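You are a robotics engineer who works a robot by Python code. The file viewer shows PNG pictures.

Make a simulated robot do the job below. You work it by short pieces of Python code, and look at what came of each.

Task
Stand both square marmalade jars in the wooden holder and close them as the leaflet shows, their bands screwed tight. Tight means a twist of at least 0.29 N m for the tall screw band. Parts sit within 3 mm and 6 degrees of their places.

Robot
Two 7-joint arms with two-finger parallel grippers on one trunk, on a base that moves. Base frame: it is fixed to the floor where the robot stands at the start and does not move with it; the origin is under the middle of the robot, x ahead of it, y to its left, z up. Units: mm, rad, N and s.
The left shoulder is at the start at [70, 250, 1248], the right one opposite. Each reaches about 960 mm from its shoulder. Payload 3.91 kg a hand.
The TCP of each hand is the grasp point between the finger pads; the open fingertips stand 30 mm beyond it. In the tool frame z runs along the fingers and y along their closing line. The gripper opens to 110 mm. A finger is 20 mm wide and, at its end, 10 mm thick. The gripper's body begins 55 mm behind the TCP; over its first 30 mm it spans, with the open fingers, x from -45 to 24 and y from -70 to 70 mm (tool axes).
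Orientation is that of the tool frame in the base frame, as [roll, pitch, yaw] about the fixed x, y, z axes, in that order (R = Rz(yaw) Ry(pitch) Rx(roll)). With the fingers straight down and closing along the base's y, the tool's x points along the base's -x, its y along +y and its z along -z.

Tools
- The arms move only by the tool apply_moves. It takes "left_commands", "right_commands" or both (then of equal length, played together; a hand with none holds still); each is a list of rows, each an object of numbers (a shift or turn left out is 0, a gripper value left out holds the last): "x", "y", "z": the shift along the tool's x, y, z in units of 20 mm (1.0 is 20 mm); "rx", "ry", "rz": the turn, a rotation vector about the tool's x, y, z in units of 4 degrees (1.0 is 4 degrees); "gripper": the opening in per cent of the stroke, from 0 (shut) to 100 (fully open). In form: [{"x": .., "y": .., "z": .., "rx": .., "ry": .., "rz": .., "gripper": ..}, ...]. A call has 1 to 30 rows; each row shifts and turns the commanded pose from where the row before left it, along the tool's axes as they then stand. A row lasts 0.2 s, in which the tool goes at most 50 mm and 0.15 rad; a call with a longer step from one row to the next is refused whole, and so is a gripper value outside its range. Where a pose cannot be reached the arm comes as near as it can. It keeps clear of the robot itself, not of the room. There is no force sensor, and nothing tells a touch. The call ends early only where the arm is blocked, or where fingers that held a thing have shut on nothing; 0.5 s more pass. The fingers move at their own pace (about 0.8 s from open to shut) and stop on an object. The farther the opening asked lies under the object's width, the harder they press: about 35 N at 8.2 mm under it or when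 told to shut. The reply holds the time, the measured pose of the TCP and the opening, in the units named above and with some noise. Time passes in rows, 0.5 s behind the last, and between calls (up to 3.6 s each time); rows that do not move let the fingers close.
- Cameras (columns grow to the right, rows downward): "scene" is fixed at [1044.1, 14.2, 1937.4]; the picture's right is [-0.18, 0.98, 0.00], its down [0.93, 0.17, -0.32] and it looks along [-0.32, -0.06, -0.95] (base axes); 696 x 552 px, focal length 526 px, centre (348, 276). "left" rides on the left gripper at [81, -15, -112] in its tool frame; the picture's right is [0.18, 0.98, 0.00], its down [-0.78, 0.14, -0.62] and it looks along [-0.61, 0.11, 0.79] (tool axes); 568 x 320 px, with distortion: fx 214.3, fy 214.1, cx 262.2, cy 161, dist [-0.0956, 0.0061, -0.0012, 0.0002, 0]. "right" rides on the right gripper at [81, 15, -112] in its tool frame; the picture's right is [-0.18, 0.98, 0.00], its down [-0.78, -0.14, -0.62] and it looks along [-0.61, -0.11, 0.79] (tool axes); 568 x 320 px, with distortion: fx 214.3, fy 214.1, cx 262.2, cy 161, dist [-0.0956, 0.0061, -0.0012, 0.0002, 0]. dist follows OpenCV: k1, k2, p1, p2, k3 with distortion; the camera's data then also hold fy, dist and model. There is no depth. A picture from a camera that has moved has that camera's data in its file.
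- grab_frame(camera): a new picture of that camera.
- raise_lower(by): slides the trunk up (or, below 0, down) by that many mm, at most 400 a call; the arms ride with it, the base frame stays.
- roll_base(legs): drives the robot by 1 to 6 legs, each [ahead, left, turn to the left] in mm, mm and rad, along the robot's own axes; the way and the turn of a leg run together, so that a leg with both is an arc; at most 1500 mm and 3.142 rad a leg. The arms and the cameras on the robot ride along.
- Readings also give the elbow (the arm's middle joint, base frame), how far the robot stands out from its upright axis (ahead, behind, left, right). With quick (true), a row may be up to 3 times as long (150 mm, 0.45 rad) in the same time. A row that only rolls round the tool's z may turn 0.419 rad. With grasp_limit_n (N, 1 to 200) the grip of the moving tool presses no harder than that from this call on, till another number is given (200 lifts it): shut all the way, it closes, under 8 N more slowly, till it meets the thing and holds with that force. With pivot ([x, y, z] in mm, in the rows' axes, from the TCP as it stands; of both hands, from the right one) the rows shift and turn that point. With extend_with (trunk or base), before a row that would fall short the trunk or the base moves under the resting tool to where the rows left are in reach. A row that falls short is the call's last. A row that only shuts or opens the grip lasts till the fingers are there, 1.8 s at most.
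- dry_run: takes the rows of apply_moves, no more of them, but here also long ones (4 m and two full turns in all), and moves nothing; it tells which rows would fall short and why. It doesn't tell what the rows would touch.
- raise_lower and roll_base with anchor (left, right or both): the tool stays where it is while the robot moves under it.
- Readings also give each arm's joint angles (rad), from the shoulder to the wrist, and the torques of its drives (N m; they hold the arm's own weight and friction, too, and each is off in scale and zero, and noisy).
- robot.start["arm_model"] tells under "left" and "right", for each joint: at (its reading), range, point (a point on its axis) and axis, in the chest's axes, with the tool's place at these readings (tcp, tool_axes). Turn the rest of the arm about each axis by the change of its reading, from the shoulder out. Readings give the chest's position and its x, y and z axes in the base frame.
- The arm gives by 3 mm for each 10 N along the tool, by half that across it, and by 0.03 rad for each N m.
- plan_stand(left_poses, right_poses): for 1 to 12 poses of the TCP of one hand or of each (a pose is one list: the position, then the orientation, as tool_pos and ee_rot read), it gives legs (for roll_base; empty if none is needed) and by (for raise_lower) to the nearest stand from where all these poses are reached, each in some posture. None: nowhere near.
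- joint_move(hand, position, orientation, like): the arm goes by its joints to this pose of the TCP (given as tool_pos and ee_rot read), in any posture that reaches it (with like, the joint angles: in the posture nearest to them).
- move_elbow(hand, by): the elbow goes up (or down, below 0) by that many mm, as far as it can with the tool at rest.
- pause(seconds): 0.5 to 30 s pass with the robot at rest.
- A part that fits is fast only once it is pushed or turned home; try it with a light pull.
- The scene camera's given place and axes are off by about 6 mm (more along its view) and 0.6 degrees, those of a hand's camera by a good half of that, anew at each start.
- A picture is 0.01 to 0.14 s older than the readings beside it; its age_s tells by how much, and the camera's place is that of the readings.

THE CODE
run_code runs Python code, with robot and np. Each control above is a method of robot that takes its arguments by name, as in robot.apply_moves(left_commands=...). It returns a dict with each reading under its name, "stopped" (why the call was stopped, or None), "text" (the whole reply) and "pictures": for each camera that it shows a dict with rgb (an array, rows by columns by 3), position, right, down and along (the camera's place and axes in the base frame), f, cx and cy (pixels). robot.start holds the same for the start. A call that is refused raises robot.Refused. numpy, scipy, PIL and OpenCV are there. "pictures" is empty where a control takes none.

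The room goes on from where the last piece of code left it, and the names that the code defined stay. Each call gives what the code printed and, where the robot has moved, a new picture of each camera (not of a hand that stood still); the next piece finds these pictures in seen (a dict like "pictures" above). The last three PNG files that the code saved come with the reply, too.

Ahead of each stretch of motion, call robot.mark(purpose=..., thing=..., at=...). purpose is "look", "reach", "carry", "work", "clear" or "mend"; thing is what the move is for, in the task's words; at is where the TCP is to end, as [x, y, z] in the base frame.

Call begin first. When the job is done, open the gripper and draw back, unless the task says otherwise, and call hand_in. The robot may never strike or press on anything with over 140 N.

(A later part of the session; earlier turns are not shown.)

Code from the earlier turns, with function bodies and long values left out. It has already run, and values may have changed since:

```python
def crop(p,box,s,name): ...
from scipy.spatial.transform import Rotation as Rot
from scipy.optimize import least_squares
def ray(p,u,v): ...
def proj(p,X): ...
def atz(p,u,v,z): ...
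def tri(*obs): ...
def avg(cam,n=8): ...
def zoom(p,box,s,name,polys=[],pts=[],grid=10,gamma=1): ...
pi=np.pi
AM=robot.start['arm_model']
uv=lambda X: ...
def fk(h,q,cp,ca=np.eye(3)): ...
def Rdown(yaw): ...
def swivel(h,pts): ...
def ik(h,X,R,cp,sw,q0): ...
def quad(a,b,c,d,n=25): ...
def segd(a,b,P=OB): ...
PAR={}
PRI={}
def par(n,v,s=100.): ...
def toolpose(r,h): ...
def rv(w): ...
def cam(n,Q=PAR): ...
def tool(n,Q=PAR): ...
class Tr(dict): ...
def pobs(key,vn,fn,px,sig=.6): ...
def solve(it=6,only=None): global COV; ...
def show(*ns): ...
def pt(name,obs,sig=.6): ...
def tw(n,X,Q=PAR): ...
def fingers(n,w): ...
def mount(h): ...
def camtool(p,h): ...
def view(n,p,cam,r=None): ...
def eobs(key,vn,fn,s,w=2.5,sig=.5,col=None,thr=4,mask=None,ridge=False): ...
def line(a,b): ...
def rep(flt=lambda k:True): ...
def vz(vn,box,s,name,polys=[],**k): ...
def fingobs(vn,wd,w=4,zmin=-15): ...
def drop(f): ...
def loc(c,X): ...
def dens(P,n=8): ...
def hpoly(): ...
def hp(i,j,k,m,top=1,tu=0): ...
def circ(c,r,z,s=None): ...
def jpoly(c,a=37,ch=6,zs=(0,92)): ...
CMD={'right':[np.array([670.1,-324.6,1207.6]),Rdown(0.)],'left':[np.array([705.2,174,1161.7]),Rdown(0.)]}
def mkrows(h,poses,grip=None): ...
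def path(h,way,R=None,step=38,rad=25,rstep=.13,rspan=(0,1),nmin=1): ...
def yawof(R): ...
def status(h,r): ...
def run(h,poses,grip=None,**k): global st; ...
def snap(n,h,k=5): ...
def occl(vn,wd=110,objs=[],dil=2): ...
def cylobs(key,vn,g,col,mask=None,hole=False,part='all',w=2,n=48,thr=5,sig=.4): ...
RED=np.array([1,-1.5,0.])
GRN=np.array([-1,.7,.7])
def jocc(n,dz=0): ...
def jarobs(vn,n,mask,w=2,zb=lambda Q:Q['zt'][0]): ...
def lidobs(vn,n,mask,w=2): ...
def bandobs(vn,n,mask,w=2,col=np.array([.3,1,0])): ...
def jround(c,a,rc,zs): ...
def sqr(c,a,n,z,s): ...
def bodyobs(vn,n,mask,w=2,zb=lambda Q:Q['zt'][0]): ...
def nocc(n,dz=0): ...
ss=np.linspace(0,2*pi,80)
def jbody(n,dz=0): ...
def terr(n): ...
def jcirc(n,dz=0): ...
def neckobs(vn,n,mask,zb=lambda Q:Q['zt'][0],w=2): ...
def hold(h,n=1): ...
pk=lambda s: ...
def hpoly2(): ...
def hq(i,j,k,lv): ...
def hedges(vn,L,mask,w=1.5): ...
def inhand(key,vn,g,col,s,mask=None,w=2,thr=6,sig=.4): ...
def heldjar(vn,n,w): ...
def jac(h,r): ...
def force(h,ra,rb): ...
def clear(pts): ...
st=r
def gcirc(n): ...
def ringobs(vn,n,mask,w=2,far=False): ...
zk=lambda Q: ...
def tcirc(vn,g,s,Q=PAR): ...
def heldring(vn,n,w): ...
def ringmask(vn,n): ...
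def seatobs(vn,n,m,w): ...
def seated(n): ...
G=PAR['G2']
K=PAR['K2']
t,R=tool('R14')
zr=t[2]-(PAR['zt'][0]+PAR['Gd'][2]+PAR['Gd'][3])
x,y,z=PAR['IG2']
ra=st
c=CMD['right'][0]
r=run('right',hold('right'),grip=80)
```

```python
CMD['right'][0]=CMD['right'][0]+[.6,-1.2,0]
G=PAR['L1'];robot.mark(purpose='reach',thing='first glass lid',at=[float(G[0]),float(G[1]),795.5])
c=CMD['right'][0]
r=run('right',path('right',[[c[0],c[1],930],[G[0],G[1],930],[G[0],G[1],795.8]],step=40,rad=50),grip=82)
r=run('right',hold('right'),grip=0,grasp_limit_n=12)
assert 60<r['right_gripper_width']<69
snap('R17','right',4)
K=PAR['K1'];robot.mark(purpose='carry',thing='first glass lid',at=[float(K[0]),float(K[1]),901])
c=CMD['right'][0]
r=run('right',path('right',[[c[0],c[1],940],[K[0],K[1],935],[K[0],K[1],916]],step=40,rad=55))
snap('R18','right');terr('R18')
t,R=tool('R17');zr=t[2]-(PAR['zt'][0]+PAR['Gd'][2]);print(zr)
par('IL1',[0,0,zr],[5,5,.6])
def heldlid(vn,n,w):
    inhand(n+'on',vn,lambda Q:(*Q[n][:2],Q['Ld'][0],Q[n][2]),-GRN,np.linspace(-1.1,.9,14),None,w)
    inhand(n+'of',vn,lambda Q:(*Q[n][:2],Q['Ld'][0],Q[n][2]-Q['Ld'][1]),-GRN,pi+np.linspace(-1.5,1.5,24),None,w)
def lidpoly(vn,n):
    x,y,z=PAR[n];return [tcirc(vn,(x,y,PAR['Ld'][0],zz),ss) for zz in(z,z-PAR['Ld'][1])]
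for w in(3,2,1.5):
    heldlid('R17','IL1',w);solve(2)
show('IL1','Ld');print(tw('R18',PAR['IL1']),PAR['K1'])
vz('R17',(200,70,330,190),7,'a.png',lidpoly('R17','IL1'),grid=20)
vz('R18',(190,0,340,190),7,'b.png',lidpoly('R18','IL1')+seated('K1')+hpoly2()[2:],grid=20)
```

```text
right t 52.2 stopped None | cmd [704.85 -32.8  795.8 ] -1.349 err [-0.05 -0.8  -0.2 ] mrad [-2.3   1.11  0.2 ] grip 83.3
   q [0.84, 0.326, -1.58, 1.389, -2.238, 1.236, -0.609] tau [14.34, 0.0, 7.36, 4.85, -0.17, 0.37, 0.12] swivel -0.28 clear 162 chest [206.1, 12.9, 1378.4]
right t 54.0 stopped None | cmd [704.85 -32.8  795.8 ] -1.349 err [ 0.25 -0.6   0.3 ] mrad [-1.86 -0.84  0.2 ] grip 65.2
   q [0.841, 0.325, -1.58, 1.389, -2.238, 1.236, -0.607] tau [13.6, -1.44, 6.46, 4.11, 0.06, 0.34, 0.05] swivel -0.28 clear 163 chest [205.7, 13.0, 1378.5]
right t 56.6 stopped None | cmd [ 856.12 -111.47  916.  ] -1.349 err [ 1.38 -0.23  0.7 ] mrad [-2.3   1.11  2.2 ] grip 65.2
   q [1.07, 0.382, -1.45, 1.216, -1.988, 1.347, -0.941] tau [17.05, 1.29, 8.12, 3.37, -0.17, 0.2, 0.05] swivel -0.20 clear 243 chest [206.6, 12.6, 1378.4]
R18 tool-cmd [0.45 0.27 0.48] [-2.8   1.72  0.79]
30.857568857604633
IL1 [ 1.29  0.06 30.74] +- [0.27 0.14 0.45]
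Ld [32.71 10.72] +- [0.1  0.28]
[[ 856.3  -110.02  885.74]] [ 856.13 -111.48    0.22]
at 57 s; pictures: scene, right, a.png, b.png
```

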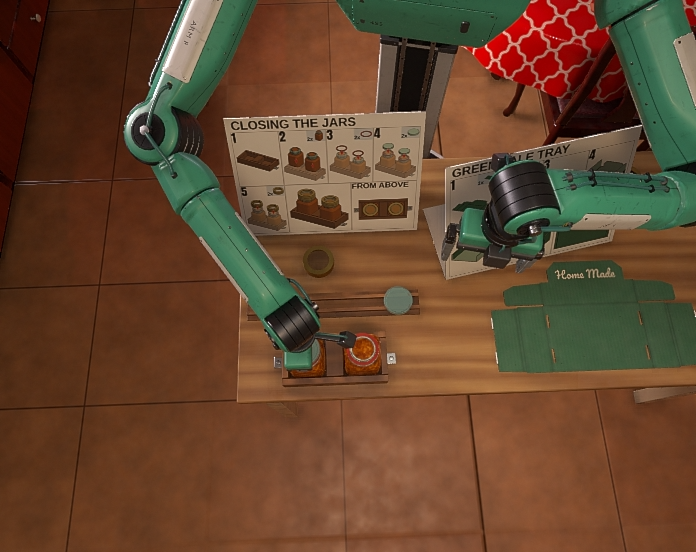

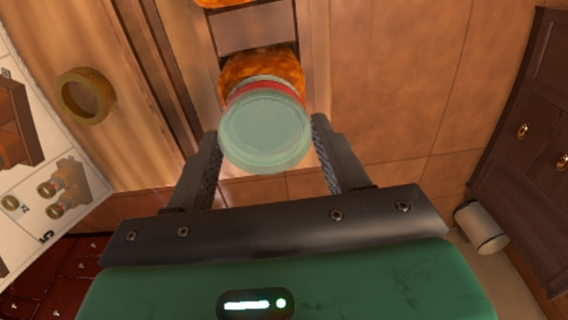

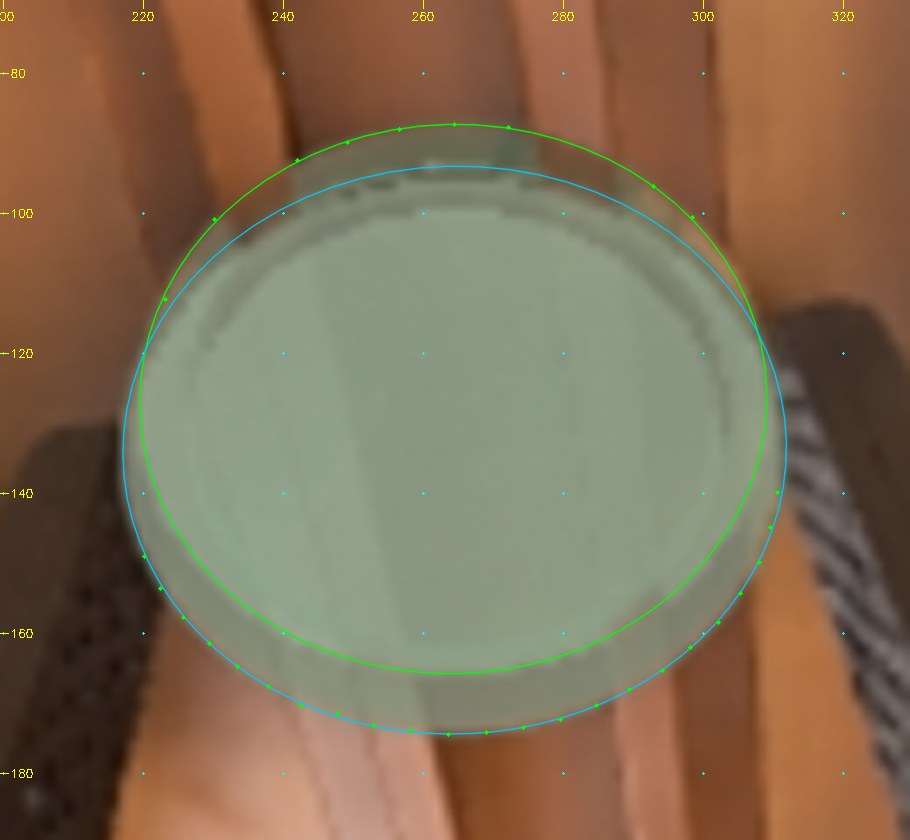

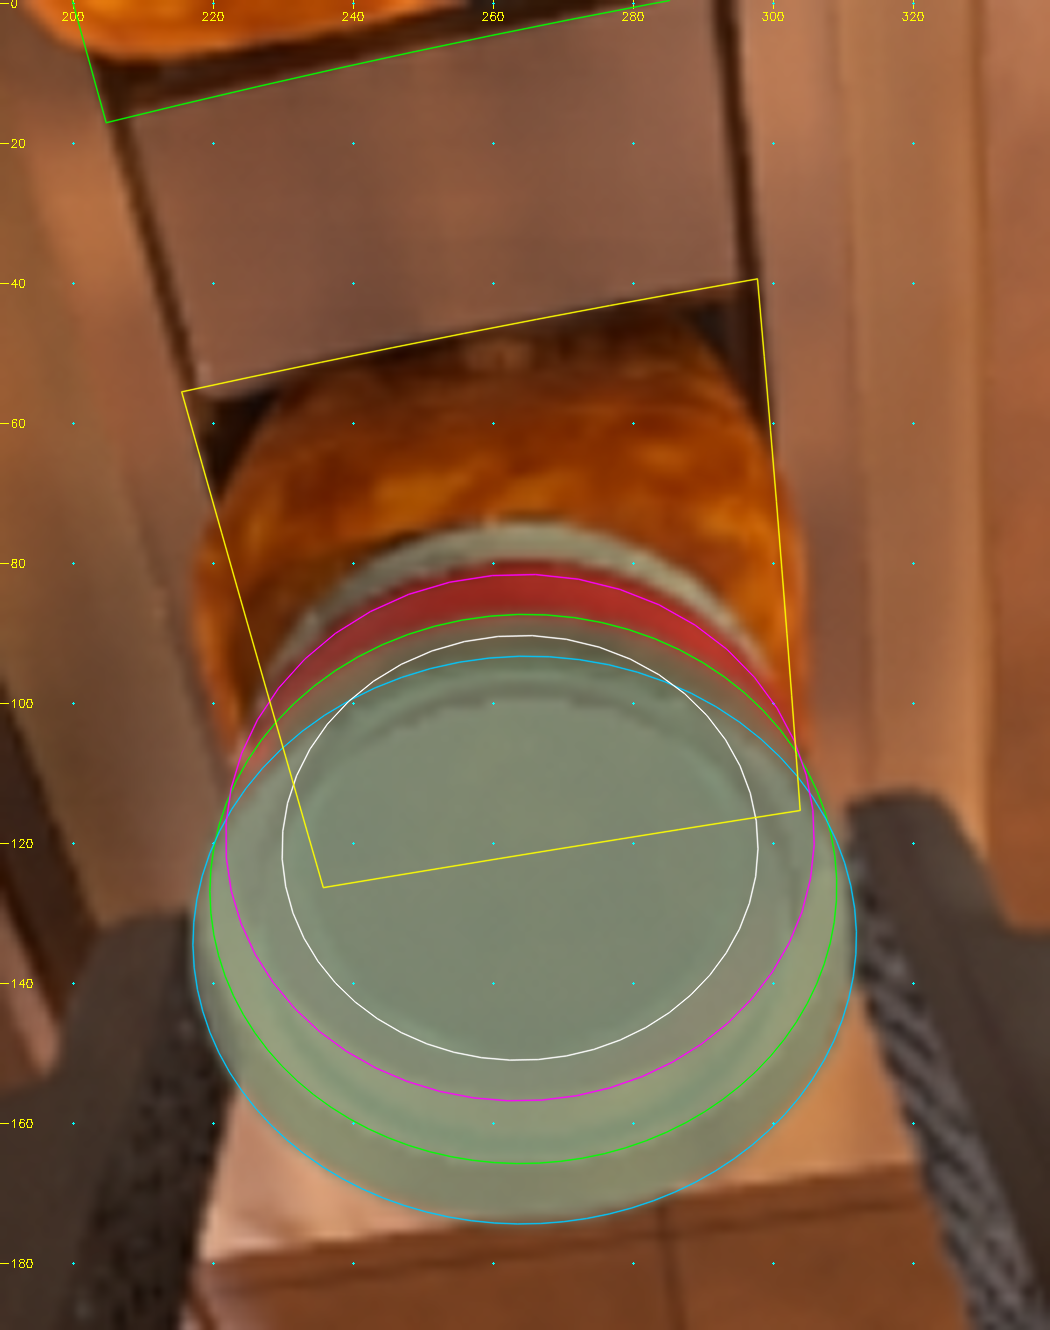

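```python
HL3=[('r1',(-.8,-1,1,'top'),(.8,-1,1,'top'),-1),('l2',(-.8,1,-1,'top'),(.8,1,-1,'top'),1),('nm',(-1,-1,1,'top'),(-1,1,-1,'top'),-1),('fm',(1,-1,1,'top'),(1,1,-1,'top'),1)]
par('K1g',PAR['K1'][:2],1);par('K2g',PAR['K2'][:2],1)
def gobs(vn,n,w,mask=None,part='near'):
    z=lambda Q:zk(Q)+Q['Jd'][4]
    cylobs(n,vn,lambda Q:(*Q[n],Q['Gt'][0],z(Q),z(Q)+Q['Gd'][3]),-RED,mask,part=part,w=w)
def mouth(vn,n,w): cylobs(n+'m',vn,lambda Q:(*Q[n][:2],Q['Jd'][0],zk(Q)+Q['Jd'][1],zk(Q)+Q['Jd'][1]),[0,1,1],None,w=w,thr=8)
for w in(2.5,1.5):
    for vn in['R11','R13','R18']:hedges(vn,HL3,None,w)
    gobs('R13','K1g',w,part='all');mouth('R13','K1',w);gobs('R16','K2g',w,part='all');mouth('R16','K2',w);gobs('R18','K1g',w,lambda px:px[:,1]<100);heldlid('R18','IL1',w)
    solve(3)
show('IL1','K1','K1g','K2','K2g','zt','Hp');rep(lambda k:k[1] in('R18','R13'));terr('R18');print(tw('R18',PAR['IL1']),zk(PAR)+PAR['Jd'][4]+PAR['Gd'][3])
```

```text
IL1 [ 1.25  0.05 30.95] +- [0.24 0.1  0.41]
K1 [ 856.13 -111.48    0.22] +- [0.2  0.22 0.05]
K1g [ 856.38 -111.28] +- [0.23 0.25]
K2 [829.11   5.48   0.22] +- [0.25 0.26 0.05]
K2g [829.44   4.91] +- [0.3  0.33]
zt [751.65] +- [0.7]
Hp [38.49 42.18  7.33  2.95] +- [0.38 0.07 0.27 0.53]
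hr1/R13 n11 -0.07~0.13; hl2/R13 n10 -0.00~0.11; hnm/R13 n12 -0.01~0.15; hfm/R13 n11 -0.07~0.27; hr1/R18 n12 -0.05~0.16; hl2/R18 n10 0.02~0.07; hnm/R18 n12 0.01~0.13; hfm/R18 n11 -0.09~0.17; K1g/R13 n48 0.06~0.27; K1m/R13 n48 0.03~0.34; K1g/R18 n14 -0.01~0.22; IL1on/R18 n12 -0.01~0.15; IL1of/R18 n24 0.09~0.25
R18 tool-cmd [ 0.38 -0.12  0.41] [-2.91  2.04  0.97]
[[ 856.21 -110.46  885.46]] 870.6298926604765
at 57 s; pictures: none, as the robot has not moved
```

```python
ra=st;c=CMD['right'][0]
r=run('right',path('right',[[c[0]-.1,c[1]-1,912],[c[0]-.1,c[1]-1,900.4]],step=6));print(force('right',ra,r))
assert r['right_tool_pos'][2]<903
robot.mark(purpose='clear',thing='first glass lid',at=[float(c[0]),float(c[1]),935])
r=run('right',hold('right'),grip=82)
snap('R19','right');terr('R19')
par('K1l',[*PAR['K1'][:2],0],[3,3,5])
def lobs(vn,n,w,mask=None):
    z=lambda Q:zk(Q)+Q['Jd'][4]+Q['Gd'][3]+Q[n][2]
    cylobs(n,vn,lambda Q:(*Q[n][:2],Q['Ld'][0],z(Q),z(Q)+Q['Ld'][1]),-GRN,mask,part='far',w=w)
def lseat(n):
    z=zk(PAR)+PAR['Jd'][4]+PAR['Gd'][3];return [circ(PAR[n],PAR['Ld'][0],zz) for zz in(z,z+PAR['Ld'][1])]
for w in(2.5,1.5):
    hedges('R19',HL3,None,w);lobs('R19','K1l',w);solve(2)
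show('K1l','K1')
vz('R19',(200,70,330,190),8,'a.png',lseat('K1'),grid=20)
par('B2',[270,577],10)
zb=PAR['zt'][0]+PAR['Bd'][2]
def bpoly(n): return [circ(PAR[n],r_,z) for r_,z in[(PAR['Bd'][0],PAR['zt'][0]+PAR['Bd'][2]),(PAR['Bd'][1],PAR['zt'][0]+PAR['Bd'][2]),(PAR['Bd'][0],PAR['zt'][0])]]
vz('S16',(600,150,670,215),14,'b.png',bpoly('B2'))
vz('L0',(490,0,568,40),14,'c.png',bpoly('B2'))
```

```text
right t 57.6 stopped None | cmd [ 856.02 -112.47  900.4 ] -1.349 err [ 1.18 -0.33 -0.2 ] mrad [-1.86 -0.84  2.2 ] grip 65.2
   q [1.054, 0.372, -1.456, 1.189, -1.997, 1.323, -0.951] tau [15.95, 0.63, 6.85, 3.52, 0.29, 0.4, 0.07] swivel -0.20 clear 238 chest [206.6, 12.6, 1378.5]
[ 2.08 -0.41  1.25]
right t 58.2 stopped None | cmd [ 856.02 -112.47  900.4 ] -1.349 err [ 1.68  1.47 -1.9 ] mrad [-2.3   1.11  2.2 ] grip 81.9
   q [1.052, 0.37, -1.457, 1.187, -1.997, 1.321, -0.951] tau [17.63, 1.66, 7.91, 3.46, -0.06, 0.33, 0.15] swivel -0.20 clear 237 chest [206.6, 12.6, 1378.4]
R19 tool-cmd [ 0.85  0.69 -0.93] [-2.69  2.33  2.21]
K1l [ 856.09 -111.48   -0.54] +- [0.28 0.97 1.04]
K1 [ 856.19 -111.47    0.22] +- [0.19 0.21 0.05]
at 58 s; pictures: scene, right, a.png, b.png, c.png
```

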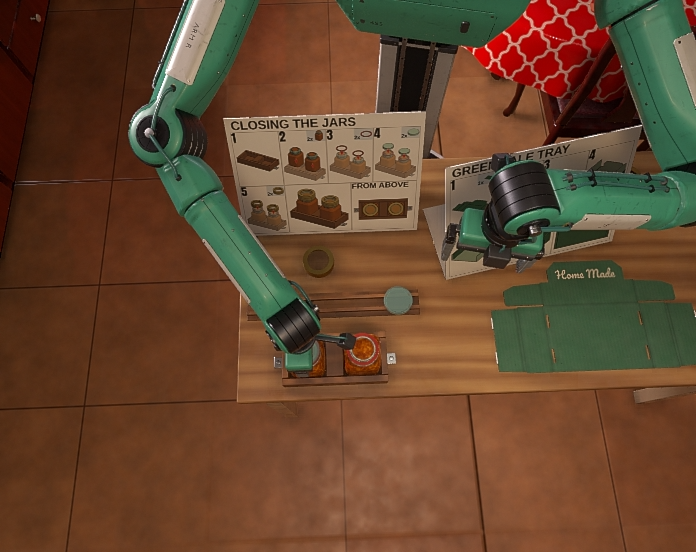

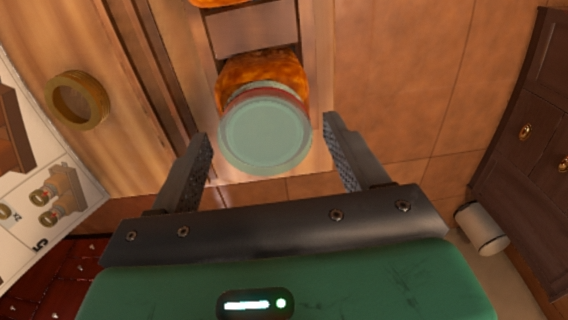

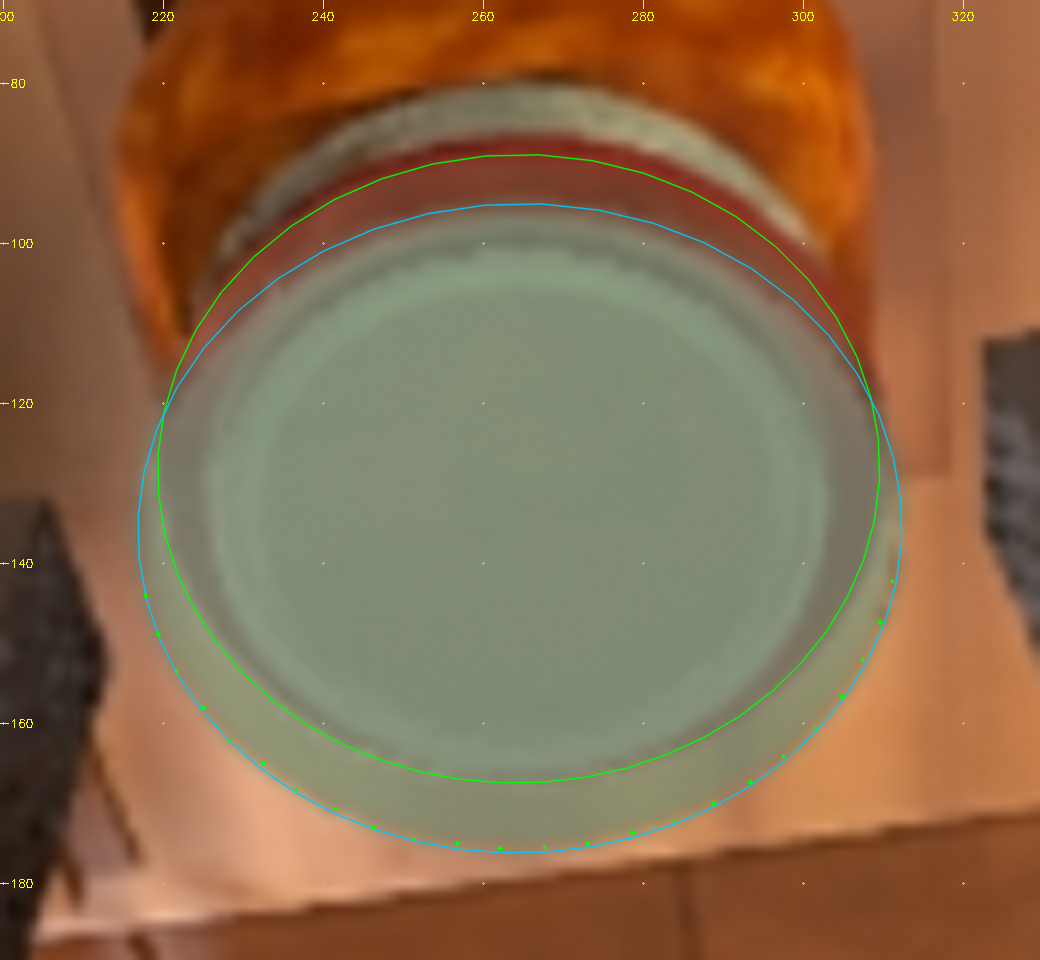

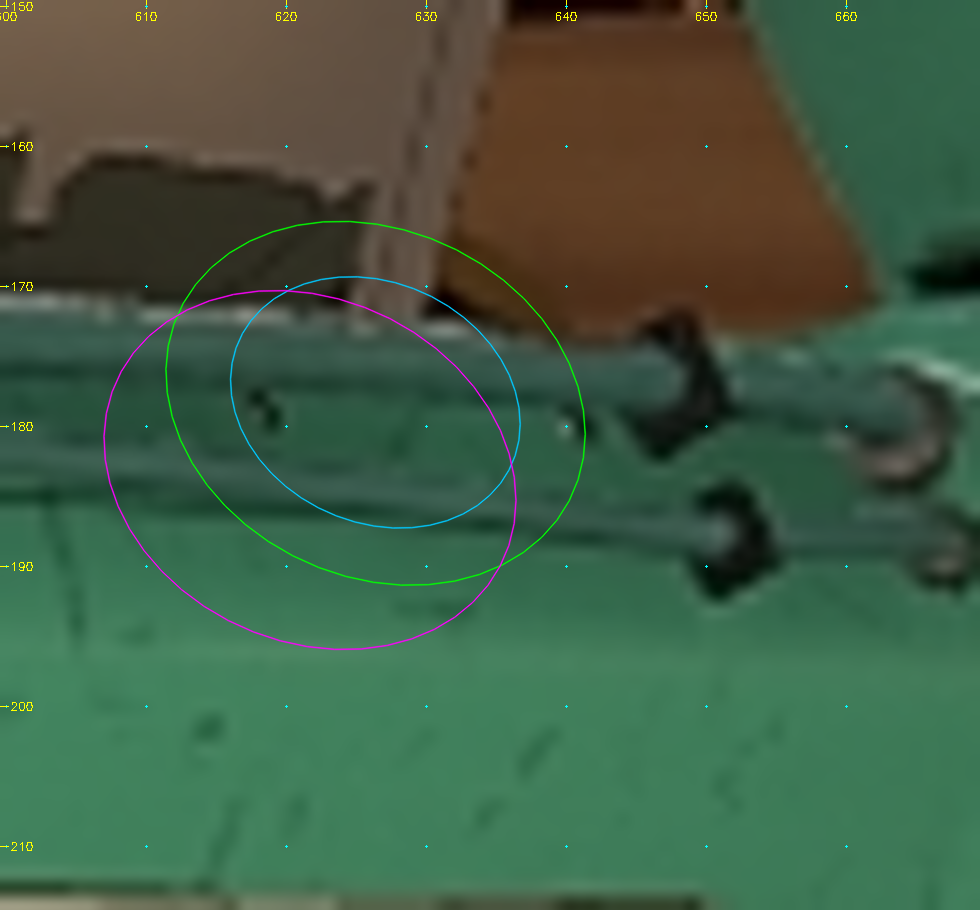

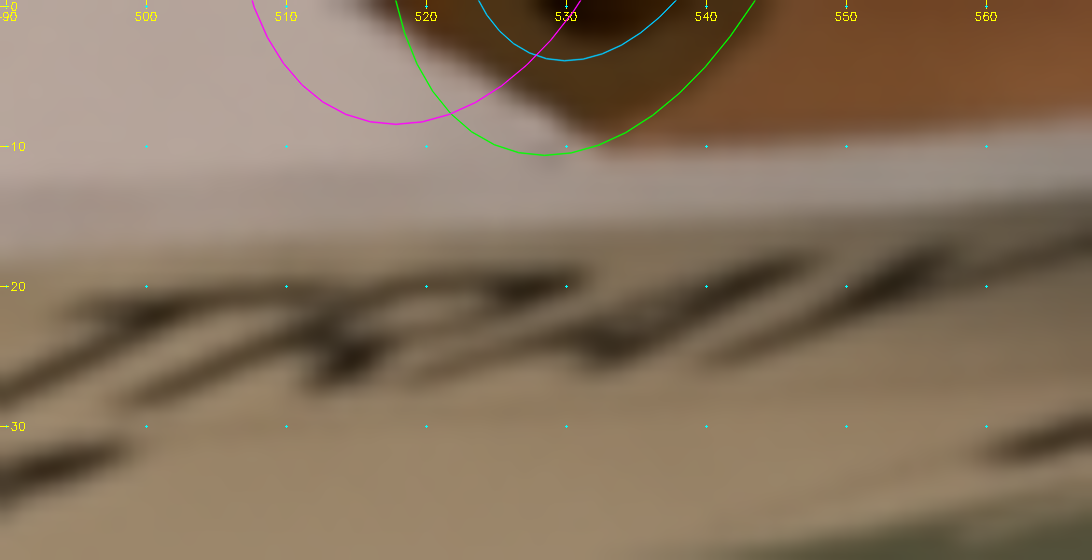

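```python
PAR['B2']=np.array([268.5,580.5]);PRI['B2']=(PAR['B2'].copy(),PRI['B2'][1])
status('left',st)
def simpath(h,poses,q0,cp,pr=3):
    q=np.array(q0,float);lo,hi=np.array(AM[h]['range']).T
    for i,(X,R) in enumerate(poses):
        qa=q.copy()
        def f(q):
            p,Rr,pts=fk(h,q,cp);return np.r_[p-X,300*Rot.from_matrix(Rr@R.T).as_rotvec(),3*(q-qa)]
        s=least_squares(f,np.clip(q,lo+.02,hi-.02),bounds=(lo+.01,hi-.01));q=s.x;pts=fk(h,q,cp)[2]
        if i%pr==0 or i==len(poses)-1:print(X.round(),q,'elbow',pts[3].round(),'sw %.2f cl %.0f e %.1f'%(swivel(h,pts),clear(pts),np.linalg.norm(s.fun[:6])))
    return q
cp=np.array(st['chest position']);B=PAR['B2']
ps=path('left',[[520,560,1110],[B[0]-2,B[1]+25,1075],[B[0],B[1],870],[B[0],B[1],787]],Rdown(-1.0),step=45,rad=90,rspan=(0,.6));print(len(ps))
simpath('left',ps,st['left_joint angles'],cp)
print(robot.dry_run(left_commands=mkrows('left',ps[1::2]+ps[-1:]))['text'])
for sw in[-1.2,-.8,-.4,0,.4]:
    q,e=ik('left',np.r_[B,787],Rdown(-1.),cp,sw,[-.5,.5,.3,1.7,.8,-1,-1.6]);pts=fk('left',q,cp)[2];print(sw,q,round(e,1),pts[3].round(),round(clear(pts)))
zoom(cam('S16'),(440,0,696,200),5,'a.png',grid=20,gamma=.6)
zoom(cam('S0'),(440,0,696,200),5,'b.png',grid=20,gamma=.6)
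```

```text
left t 58.2 stopped None | cmd [ 705.2  174.  1161.7] -0.0 err [ 0.6  0.2 -1.1] mrad [ 1.59  2.   -0.59] grip 109.8
   q [1.012, 0.635, -0.958, 2.033, 1.26, -1.979, 1.194] tau [15.79, 1.79, 4.88, 1.31, 0.17, -0.11, 0.05] swivel -0.50 clear 279 chest [206.6, 12.6, 1378.4]
29
[ 701.  183. 1160.] [ 1.    0.66 -0.96  2.04  1.26 -1.97  1.17] elbow [ 554.  495. 1213.] sw -0.50 cl 279 e 0.0
[ 676.  236. 1153.] [ 0.94  0.82 -0.92  2.14  1.29 -1.92  1.01] elbow [ 511.  544. 1222.] sw -0.43 cl 279 e 0.0
[ 637.  317. 1143.] [ 0.83  1.1  -0.86  2.24  1.34 -1.79  0.72] elbow [ 426.  613. 1257.] sw -0.29 cl 288 e 0.0
[ 588.  419. 1129.] [ 0.7   1.5  -0.86  2.29  1.42 -1.48  0.28] elbow [ 309.  661. 1355.] sw 0.03 cl 349 e 0.0
[ 524.  529. 1113.] [ 0.65  1.88 -1.08  2.24  1.53 -1.11 -0.28] elbow [ 215.  650. 1468.] sw 0.42 cl 363 e 0.0
[ 406.  580. 1094.] [ 0.66  2.17 -1.42  2.29  1.54 -0.79 -0.78] elbow [ 145.  604. 1546.] sw 0.75 cl 303 e 0.0
[ 289.  599. 1055.] [ 0.68  2.29 -1.8   2.27  1.43 -0.51 -1.01] elbow [ 112.  576. 1570.] sw 1.03 cl 255 e 0.0
[268. 590. 946.] [ 0.94  2.08 -2.19  2.14  0.99 -0.45 -0.68] elbow [ 120.  621. 1475.] sw 1.10 cl 160 e 0.0
[268. 581. 856.] [ 1.16  1.83 -2.56  1.97  0.59 -0.35 -0.21] elbow [ 182.  653. 1399.] sw 1.29 cl 101 e 0.1
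[268. 580. 798.] [ 0.92  1.53 -2.53  1.82 -0.13 -0.28  0.73] elbow [ 285.  663. 1349.] sw 1.63 cl 95 e 0.1
[268. 580. 787.] [ 0.86  1.49 -2.5   1.8  -0.22 -0.28  0.84] elbow [ 296.  661. 1338.] sw 1.67 cl 95 e 0.0
every row is in reach
-1.2 [-0.28 -0.15  1.29  1.8   0.23 -1.58 -2.28] 0.0 [168. 224. 994.] 64
-0.8 [-0.55 -0.02  1.    1.8   0.45 -1.47 -1.98] 0.0 [  72.  272. 1032.] 80
-0.4 [-0.79  0.17  0.75  1.8   0.63 -1.3  -1.7 ] 0.0 [   6.  345. 1091.] 91
0 [-0.98  0.41  0.54  1.8   0.77 -1.09 -1.43] 0.0 [ -18.  433. 1160.] 96
0.4 [-1.13  0.68  0.36  1.8   0.86 -0.86 -1.17] 0.0 [   4.  521. 1230.] 96
at 58 s; pictures: scene, a.png, b.png
```

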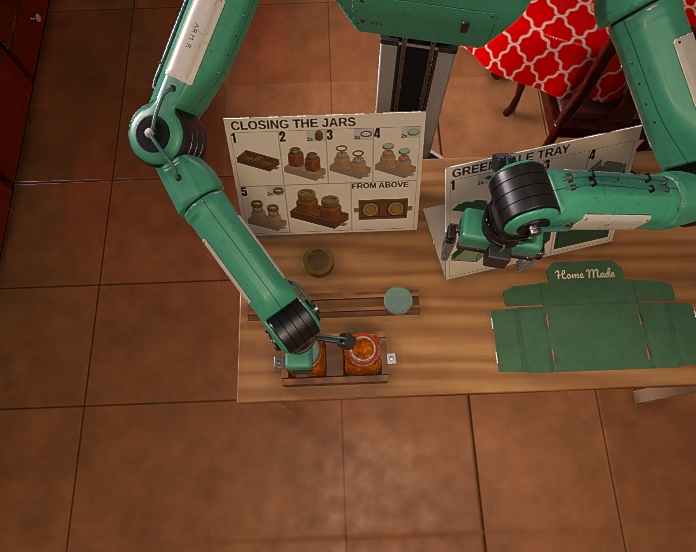

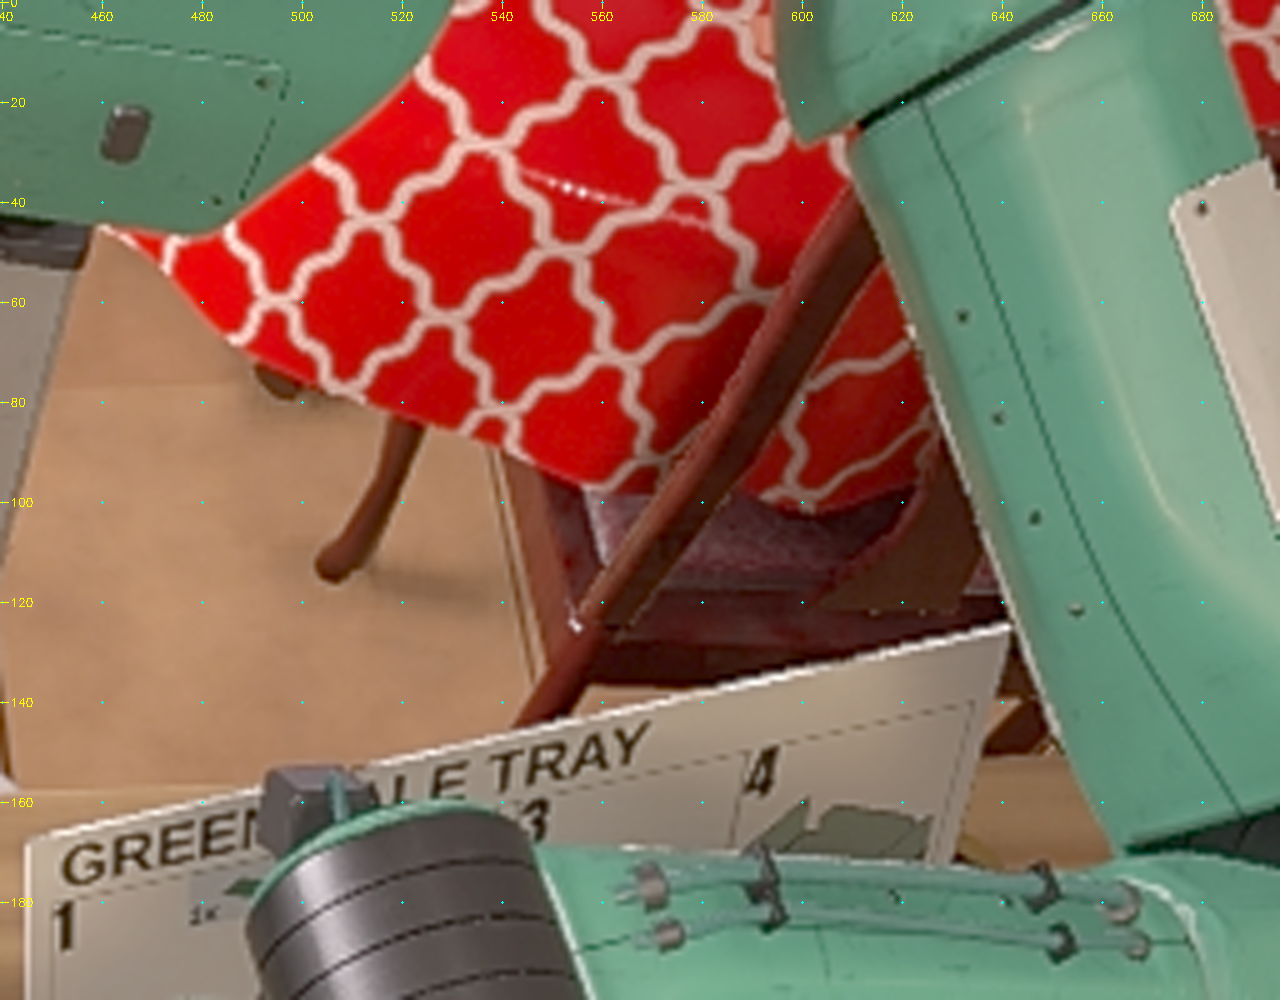

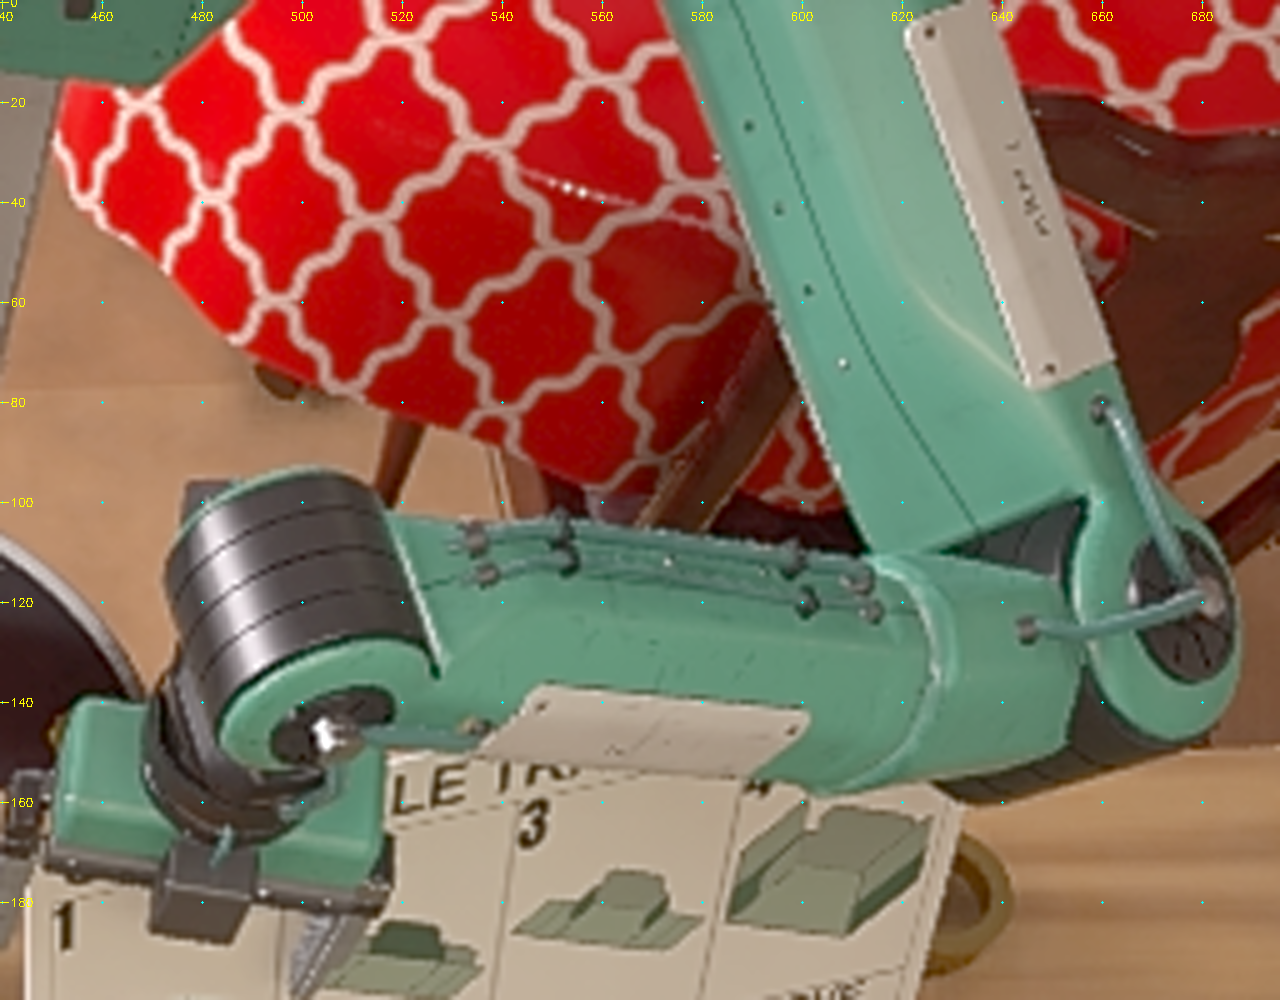

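```python
CMD['left'][0]=np.array([705.5,174.2,1161.])
robot.mark(purpose='reach',thing='second tall screw band',at=[268.5,580.5,788])
ps=path('left',[[500,620,1040],[272,596,945]],Rdown(-1.0),step=46,rad=130,rspan=(0,.85));print(len(ps))
r=run('left',ps,grip=94)
snap('L20','left');terr('L20')
vz('L20',(100,0,460,215),4,'a.png',bpoly('B2'),grid=20,gamma=.7)
```

```text
22
left t 63.7 stopped None | cmd [272. 596. 945.] -1.0 err [-3.1  0.7  2.4] mrad [1.36 1.58 2.41] grip 93.8
   q [0.672, 2.011, -2.023, 2.122, 0.904, -0.321, -0.497] tau [-3.06, 11.56, 0.5, 0.49, 0.12, -0.05, -0.03] swivel 1.26 clear 167 chest [202.5, 14.0, 1378.5]
L20 tool-cmd [-3.35  1.5   2.58] [0.7  1.09 2.67]
at 64 s; pictures: scene, left, a.png
```

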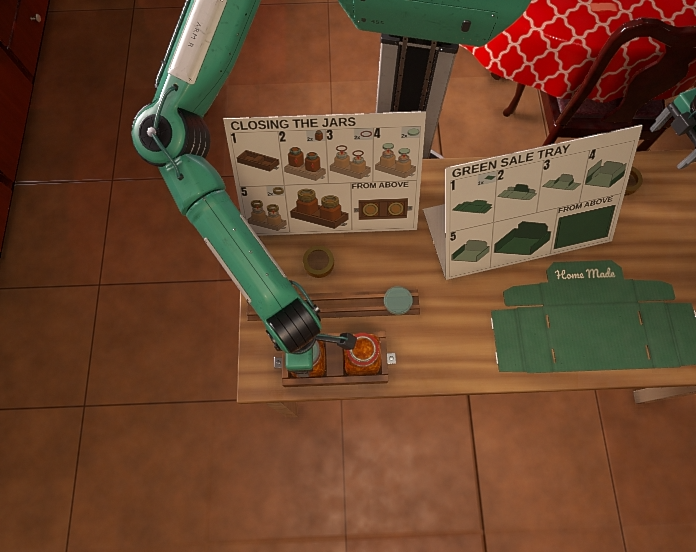

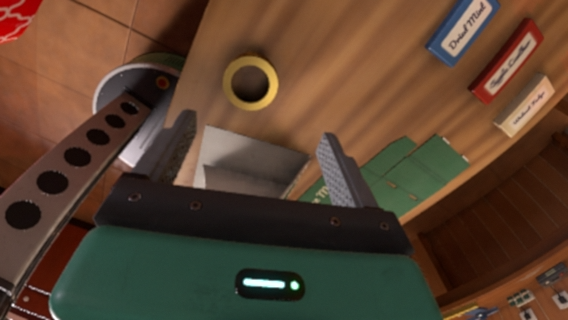

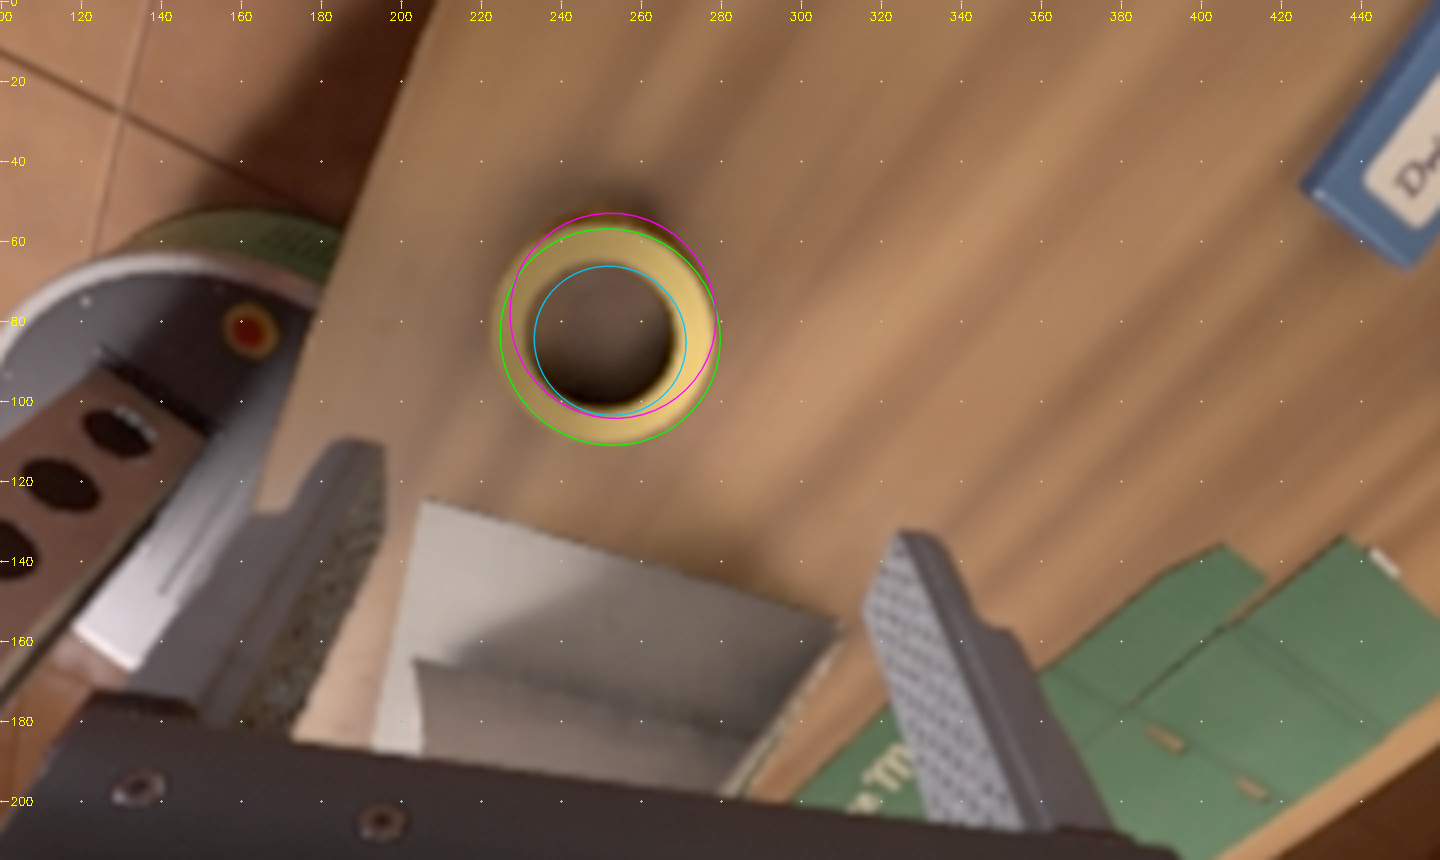

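```python
status('right',st)
G=PAR['L2'];robot.mark(purpose='reach',thing='second glass lid',at=[float(G[0]),float(G[1]),795.5])
c=CMD['right'][0]
r=run('right',path('right',[[c[0],c[1],942],[G[0],G[1],935],[G[0],G[1],795.]],step=42,rad=45),grip=82)
assert clear(fk('right',r['right_joint angles'],np.array(r['chest position']))[2])>90
r=run('right',hold('right'),grip=0,grasp_limit_n=12)
assert 60<r['right_gripper_width']<69
snap('R21','right',4)
K=PAR['K2'];robot.mark(purpose='carry',thing='second glass lid',at=[float(K[0]),float(K[1]),901])
c=CMD['right'][0]
r=run('right',path('right',[[c[0],c[1],940],[K[0],K[1],935],[K[0],K[1],915]],step=40,rad=55))
snap('R22','right');terr('R22')
t,R=tool('R21');zr=t[2]-(PAR['zt'][0]+PAR['Gd'][2]);print(zr)
par('IL2',[0,0,zr],[5,5,.6])
HL4=[('r2',(-.8,1,1,'top'),(.8,1,1,'top'),-1),('n2',(-1,1,.45,'top'),(-1,1,1.25,'top'),-1),('f2',(1,1,.55,'top'),(1,1,1.25,'top'),1)]
for w in(3,2,1.5):
    heldlid('R21','IL2',w);heldlid('R22','IL2',w);gobs('R22','K2g',w,lambda px:px[:,1]<100)
    for vn in['R15','R16','R22']:hedges(vn,HL4,None,min(w,2))
    solve(2)
show('IL2','K2','K2g');rep(lambda k:k[1] in('R22','R16'));terr('R22');print(tw('R22',PAR['IL2']))
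vz('R22',(190,0,340,190),6,'b.png',lidpoly('R22','IL2')+seated('K2')+hpoly2()[2:],grid=20)
```

```text
right t 63.7 stopped None | cmd [ 856.02 -112.47  900.4 ] -1.349 err [1.08 2.07 0.  ] mrad [-3.94  3.81  3.2 ] grip 81.9
   q [1.042, 0.367, -1.436, 1.175, -2.009, 1.33, -0.963] tau [17.45, 1.95, 7.49, 3.11, -0.08, 0.25, 0.05] swivel -0.22 clear 233 chest [202.5, 14.0, 1378.5]
right t 67.0 stopped None | cmd [682.74  64.93 795.  ] -1.349 err [-0.44  1.57 -1.3 ] mrad [-3.94  3.81  3.2 ] grip 81.9
   q [0.833, 0.113, -1.611, 1.264, -2.258, 1.265, -0.517] tau [14.2, -5.19, 7.02, 5.12, -0.14, 0.28, 0.12] swivel -0.37 clear 170 chest [202.1, 13.9, 1377.8]
right t 68.9 stopped None | cmd [682.74  64.93 795.  ] -1.349 err [-1.64  2.97 -0.2 ] mrad [-1.55  2.31  3.2 ] grip 65.4
   q [0.833, 0.113, -1.611, 1.267, -2.258, 1.264, -0.515] tau [13.66, -4.45, 6.49, 4.92, -0.08, 0.4, 0.08] swivel -0.38 clear 170 chest [202.1, 13.9, 1377.8]
right t 71.5 stopped None | cmd [829.14   5.48 915.  ] -1.349 err [-0.84 -0.08  0.5 ] mrad [-0.79  3.5   1.2 ] grip 65.4
   q [1.052, 0.18, -1.463, 1.161, -2.046, 1.381, -0.798] tau [17.88, -1.73, 7.47, 3.82, -0.18, 0.29, 0.09] swivel -0.29 clear 245 chest [203.7, 14.8, 1379.2]
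R22 tool-cmd [-0.92 -1.17 -0.25] [-1.06  3.6   1.72]
29.99598563999791
IL2 [-1.85  0.11 29.52] +- [0.24 0.1  0.37]
K2 [829.31   5.56   0.22] +- [0.21 0.24 0.05]
K2g [829.55   5.06] +- [0.22 0.26]
K2g/R16 n42 0.09~0.47; K2m/R16 n48 -0.03~0.24; IL2on/R22 n11 -0.14~0.50; IL2of/R22 n24 -0.09~0.34; K2g/R22 n14 0.01~0.23; hr2/R16 n11 -0.01~0.09; hn2/R16 n12 0.10~0.27; hf2/R16 n12 -0.01~0.26; hr2/R22 n12 -0.05~0.14; hn2/R22 n12 0.08~0.18; hf2/R22 n12 -0.11~0.22
R22 tool-cmd [-0.79 -0.65 -0.59] [-0.83  3.73  1.76]
[[828.76   3.03 884.9 ]]
at 72 s; pictures: scene, right, b.png
```

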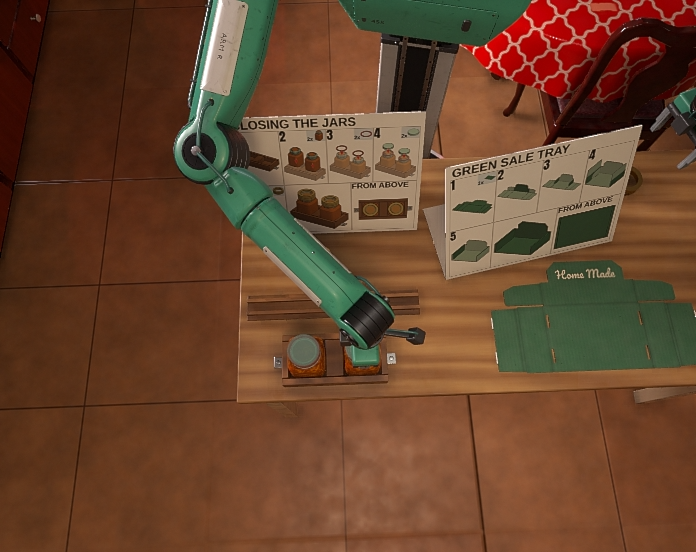

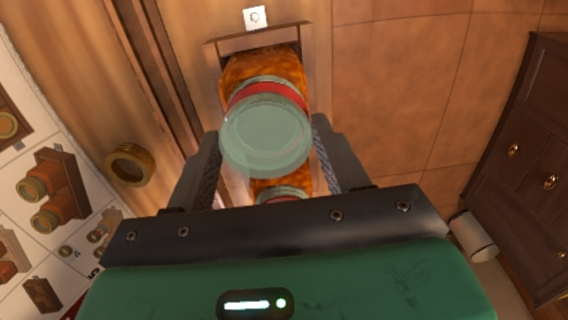

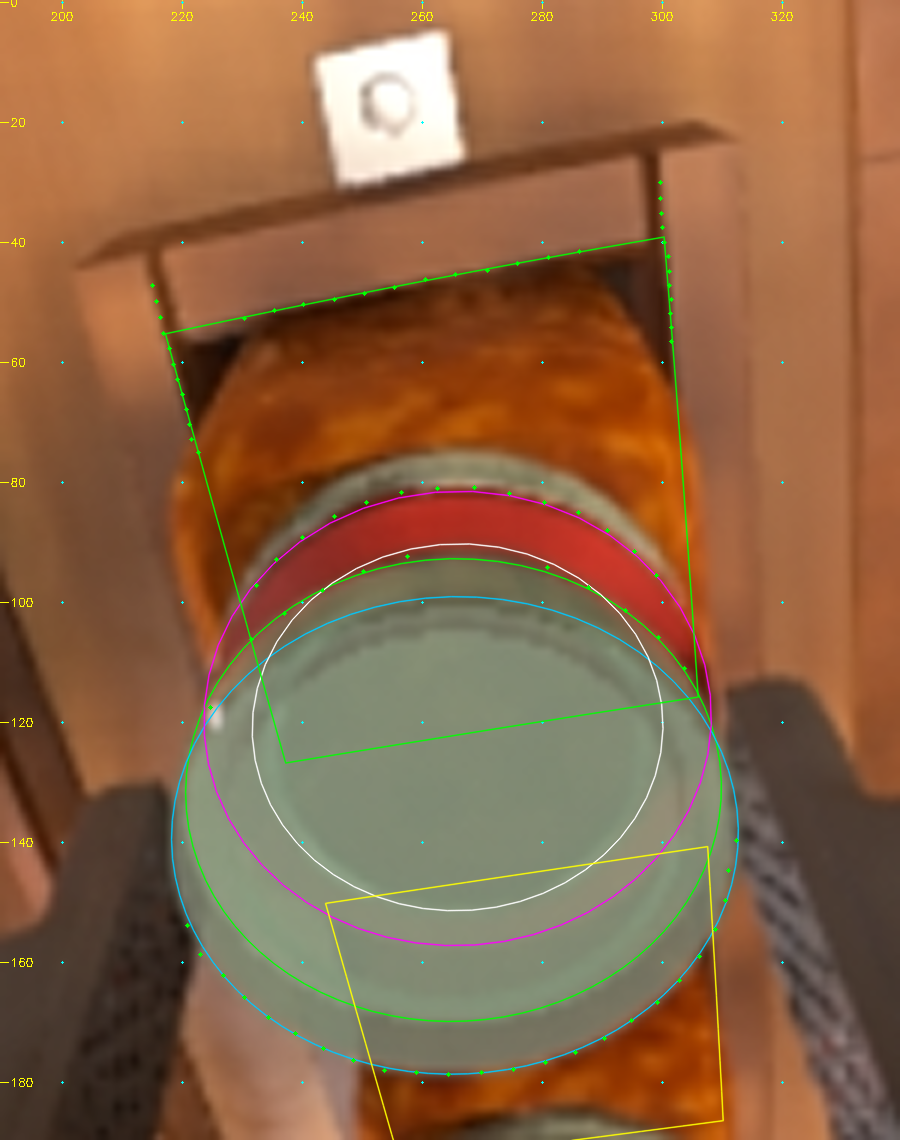

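```python
ra=st;c=CMD['right'][0]
r=run('right',path('right',[[c[0]+.5,c[1]+2.5,910],[c[0]+.5,c[1]+2.5,900]],step=6));print(force('right',ra,r))
assert r['right_tool_pos'][2]<902.5
robot.mark(purpose='clear',thing='second glass lid',at=[float(c[0]),float(c[1]),938])
r=run('right',hold('right'),grip=90)
snap('R23','right')
par('K2l',[*PAR['K2'][:2],0],[3,3,5])
for w in(2.5,1.5):
    hedges('R23',HL4,None,w);lobs('R23','K2l',w);solve(2)
show('K2l','K2')
vz('R23',(200,70,330,190),6,'a.png',lseat('K2'),grid=20)
assert np.abs(PAR['K2l']-[*PAR['K2'][:2],0]).max()<2
B=PAR['B1'];robot.mark(purpose='reach',thing='first tall screw band',at=[float(B[0]),float(B[1]),787])
c=CMD['right'][0];YB=.45
r=run('right',path('right',[[c[0],c[1],942],[B[0],B[1],935],[B[0],B[1],825]],Rdown(YB),step=42,rad=45,rspan=(.1,.97),rstep=.145))
snap('R24','right');snap('S24','scene')
for w in(2.5,1.5):
    bandobs('R24','B1',occl('R24',90),w,np.array([-.3,1,-.5]));lobs('S24','K1l',w);lobs('S24','K2l',w);solve(2)
show('B1','Bd','K1l','K2l','zt');terr('R24');rep(lambda k:k[1] in('R24','S24'))
vz('R24',(190,50,340,190),7,'b.png',bpoly('B1'),grid=20)
vz('S24',(275,320,395,395),10,'c.png',lseat('K1')[1:]+lseat('K2')[1:])
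```

```text
right t 72.5 stopped None | cmd [829.64   7.98 900.  ] -1.349 err [0.66 0.52 1.6 ] mrad [-2.3   1.11  1.2 ] grip 65.4
   q [1.04, 0.161, -1.47, 1.121, -2.053, 1.358, -0.81] tau [16.18, -2.96, 6.65, 4.53, 0.3, 0.21, 0.16] swivel -0.29 clear 241 chest [203.6, 14.7, 1379.3]
[ 1.9  -1.59  1.67]
right t 73.2 stopped None | cmd [829.64   7.98 900.  ] -1.349 err [ 0.56  0.72 -0.9 ] mrad [-2.74  3.06  1.2 ] grip 90.2
   q [1.038, 0.161, -1.471, 1.117, -2.053, 1.354, -0.81] tau [17.84, -2.55, 7.46, 3.12, -0.04, 0.44, 0.02] swivel -0.29 clear 241 chest [203.7, 14.9, 1379.2]
K2l [829.53   5.94   0.19] +- [0.27 1.02 1.04]
K2 [829.35   5.56   0.22] +- [0.2  0.24 0.05]
right t 77.5 stopped None | cmd [ 619.86 -135.82  825.  ] 0.45 err [-1.36  1.22 -0.7 ] mrad [-1.67  2.52  2.59] grip 90.2
   q [1.002, 0.618, -1.881, 1.792, -2.231, 1.11, -2.182] tau [13.06, 4.57, 7.31, 5.14, -0.01, 0.4, 0.03] swivel 0.05 clear 180 chest [202.3, 12.6, 1377.7]
B1 [ 619.89 -135.86] +- [0.26 0.28]
Bd [36.58 25.39 23.54] +- [0.11 0.1  0.71]
K1l [ 855.97 -111.88   -0.9 ] +- [0.24 0.49 0.67]
K2l [829.56   5.18  -0.43] +- [0.25 0.45 0.62]
zt [751.65] +- [0.67]
R24 tool-cmd [-1.19  0.96 -0.39] [-1.07  2.58  2.22]
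B1o/R24 n46 0.13~0.27; B1i/R24 n46 -0.06~0.28; K1l/S24 n24 -0.06~0.18; K2l/S24 n24 0.00~0.19
at 78 s; pictures: scene, right, a.png, b.png, c.png
```

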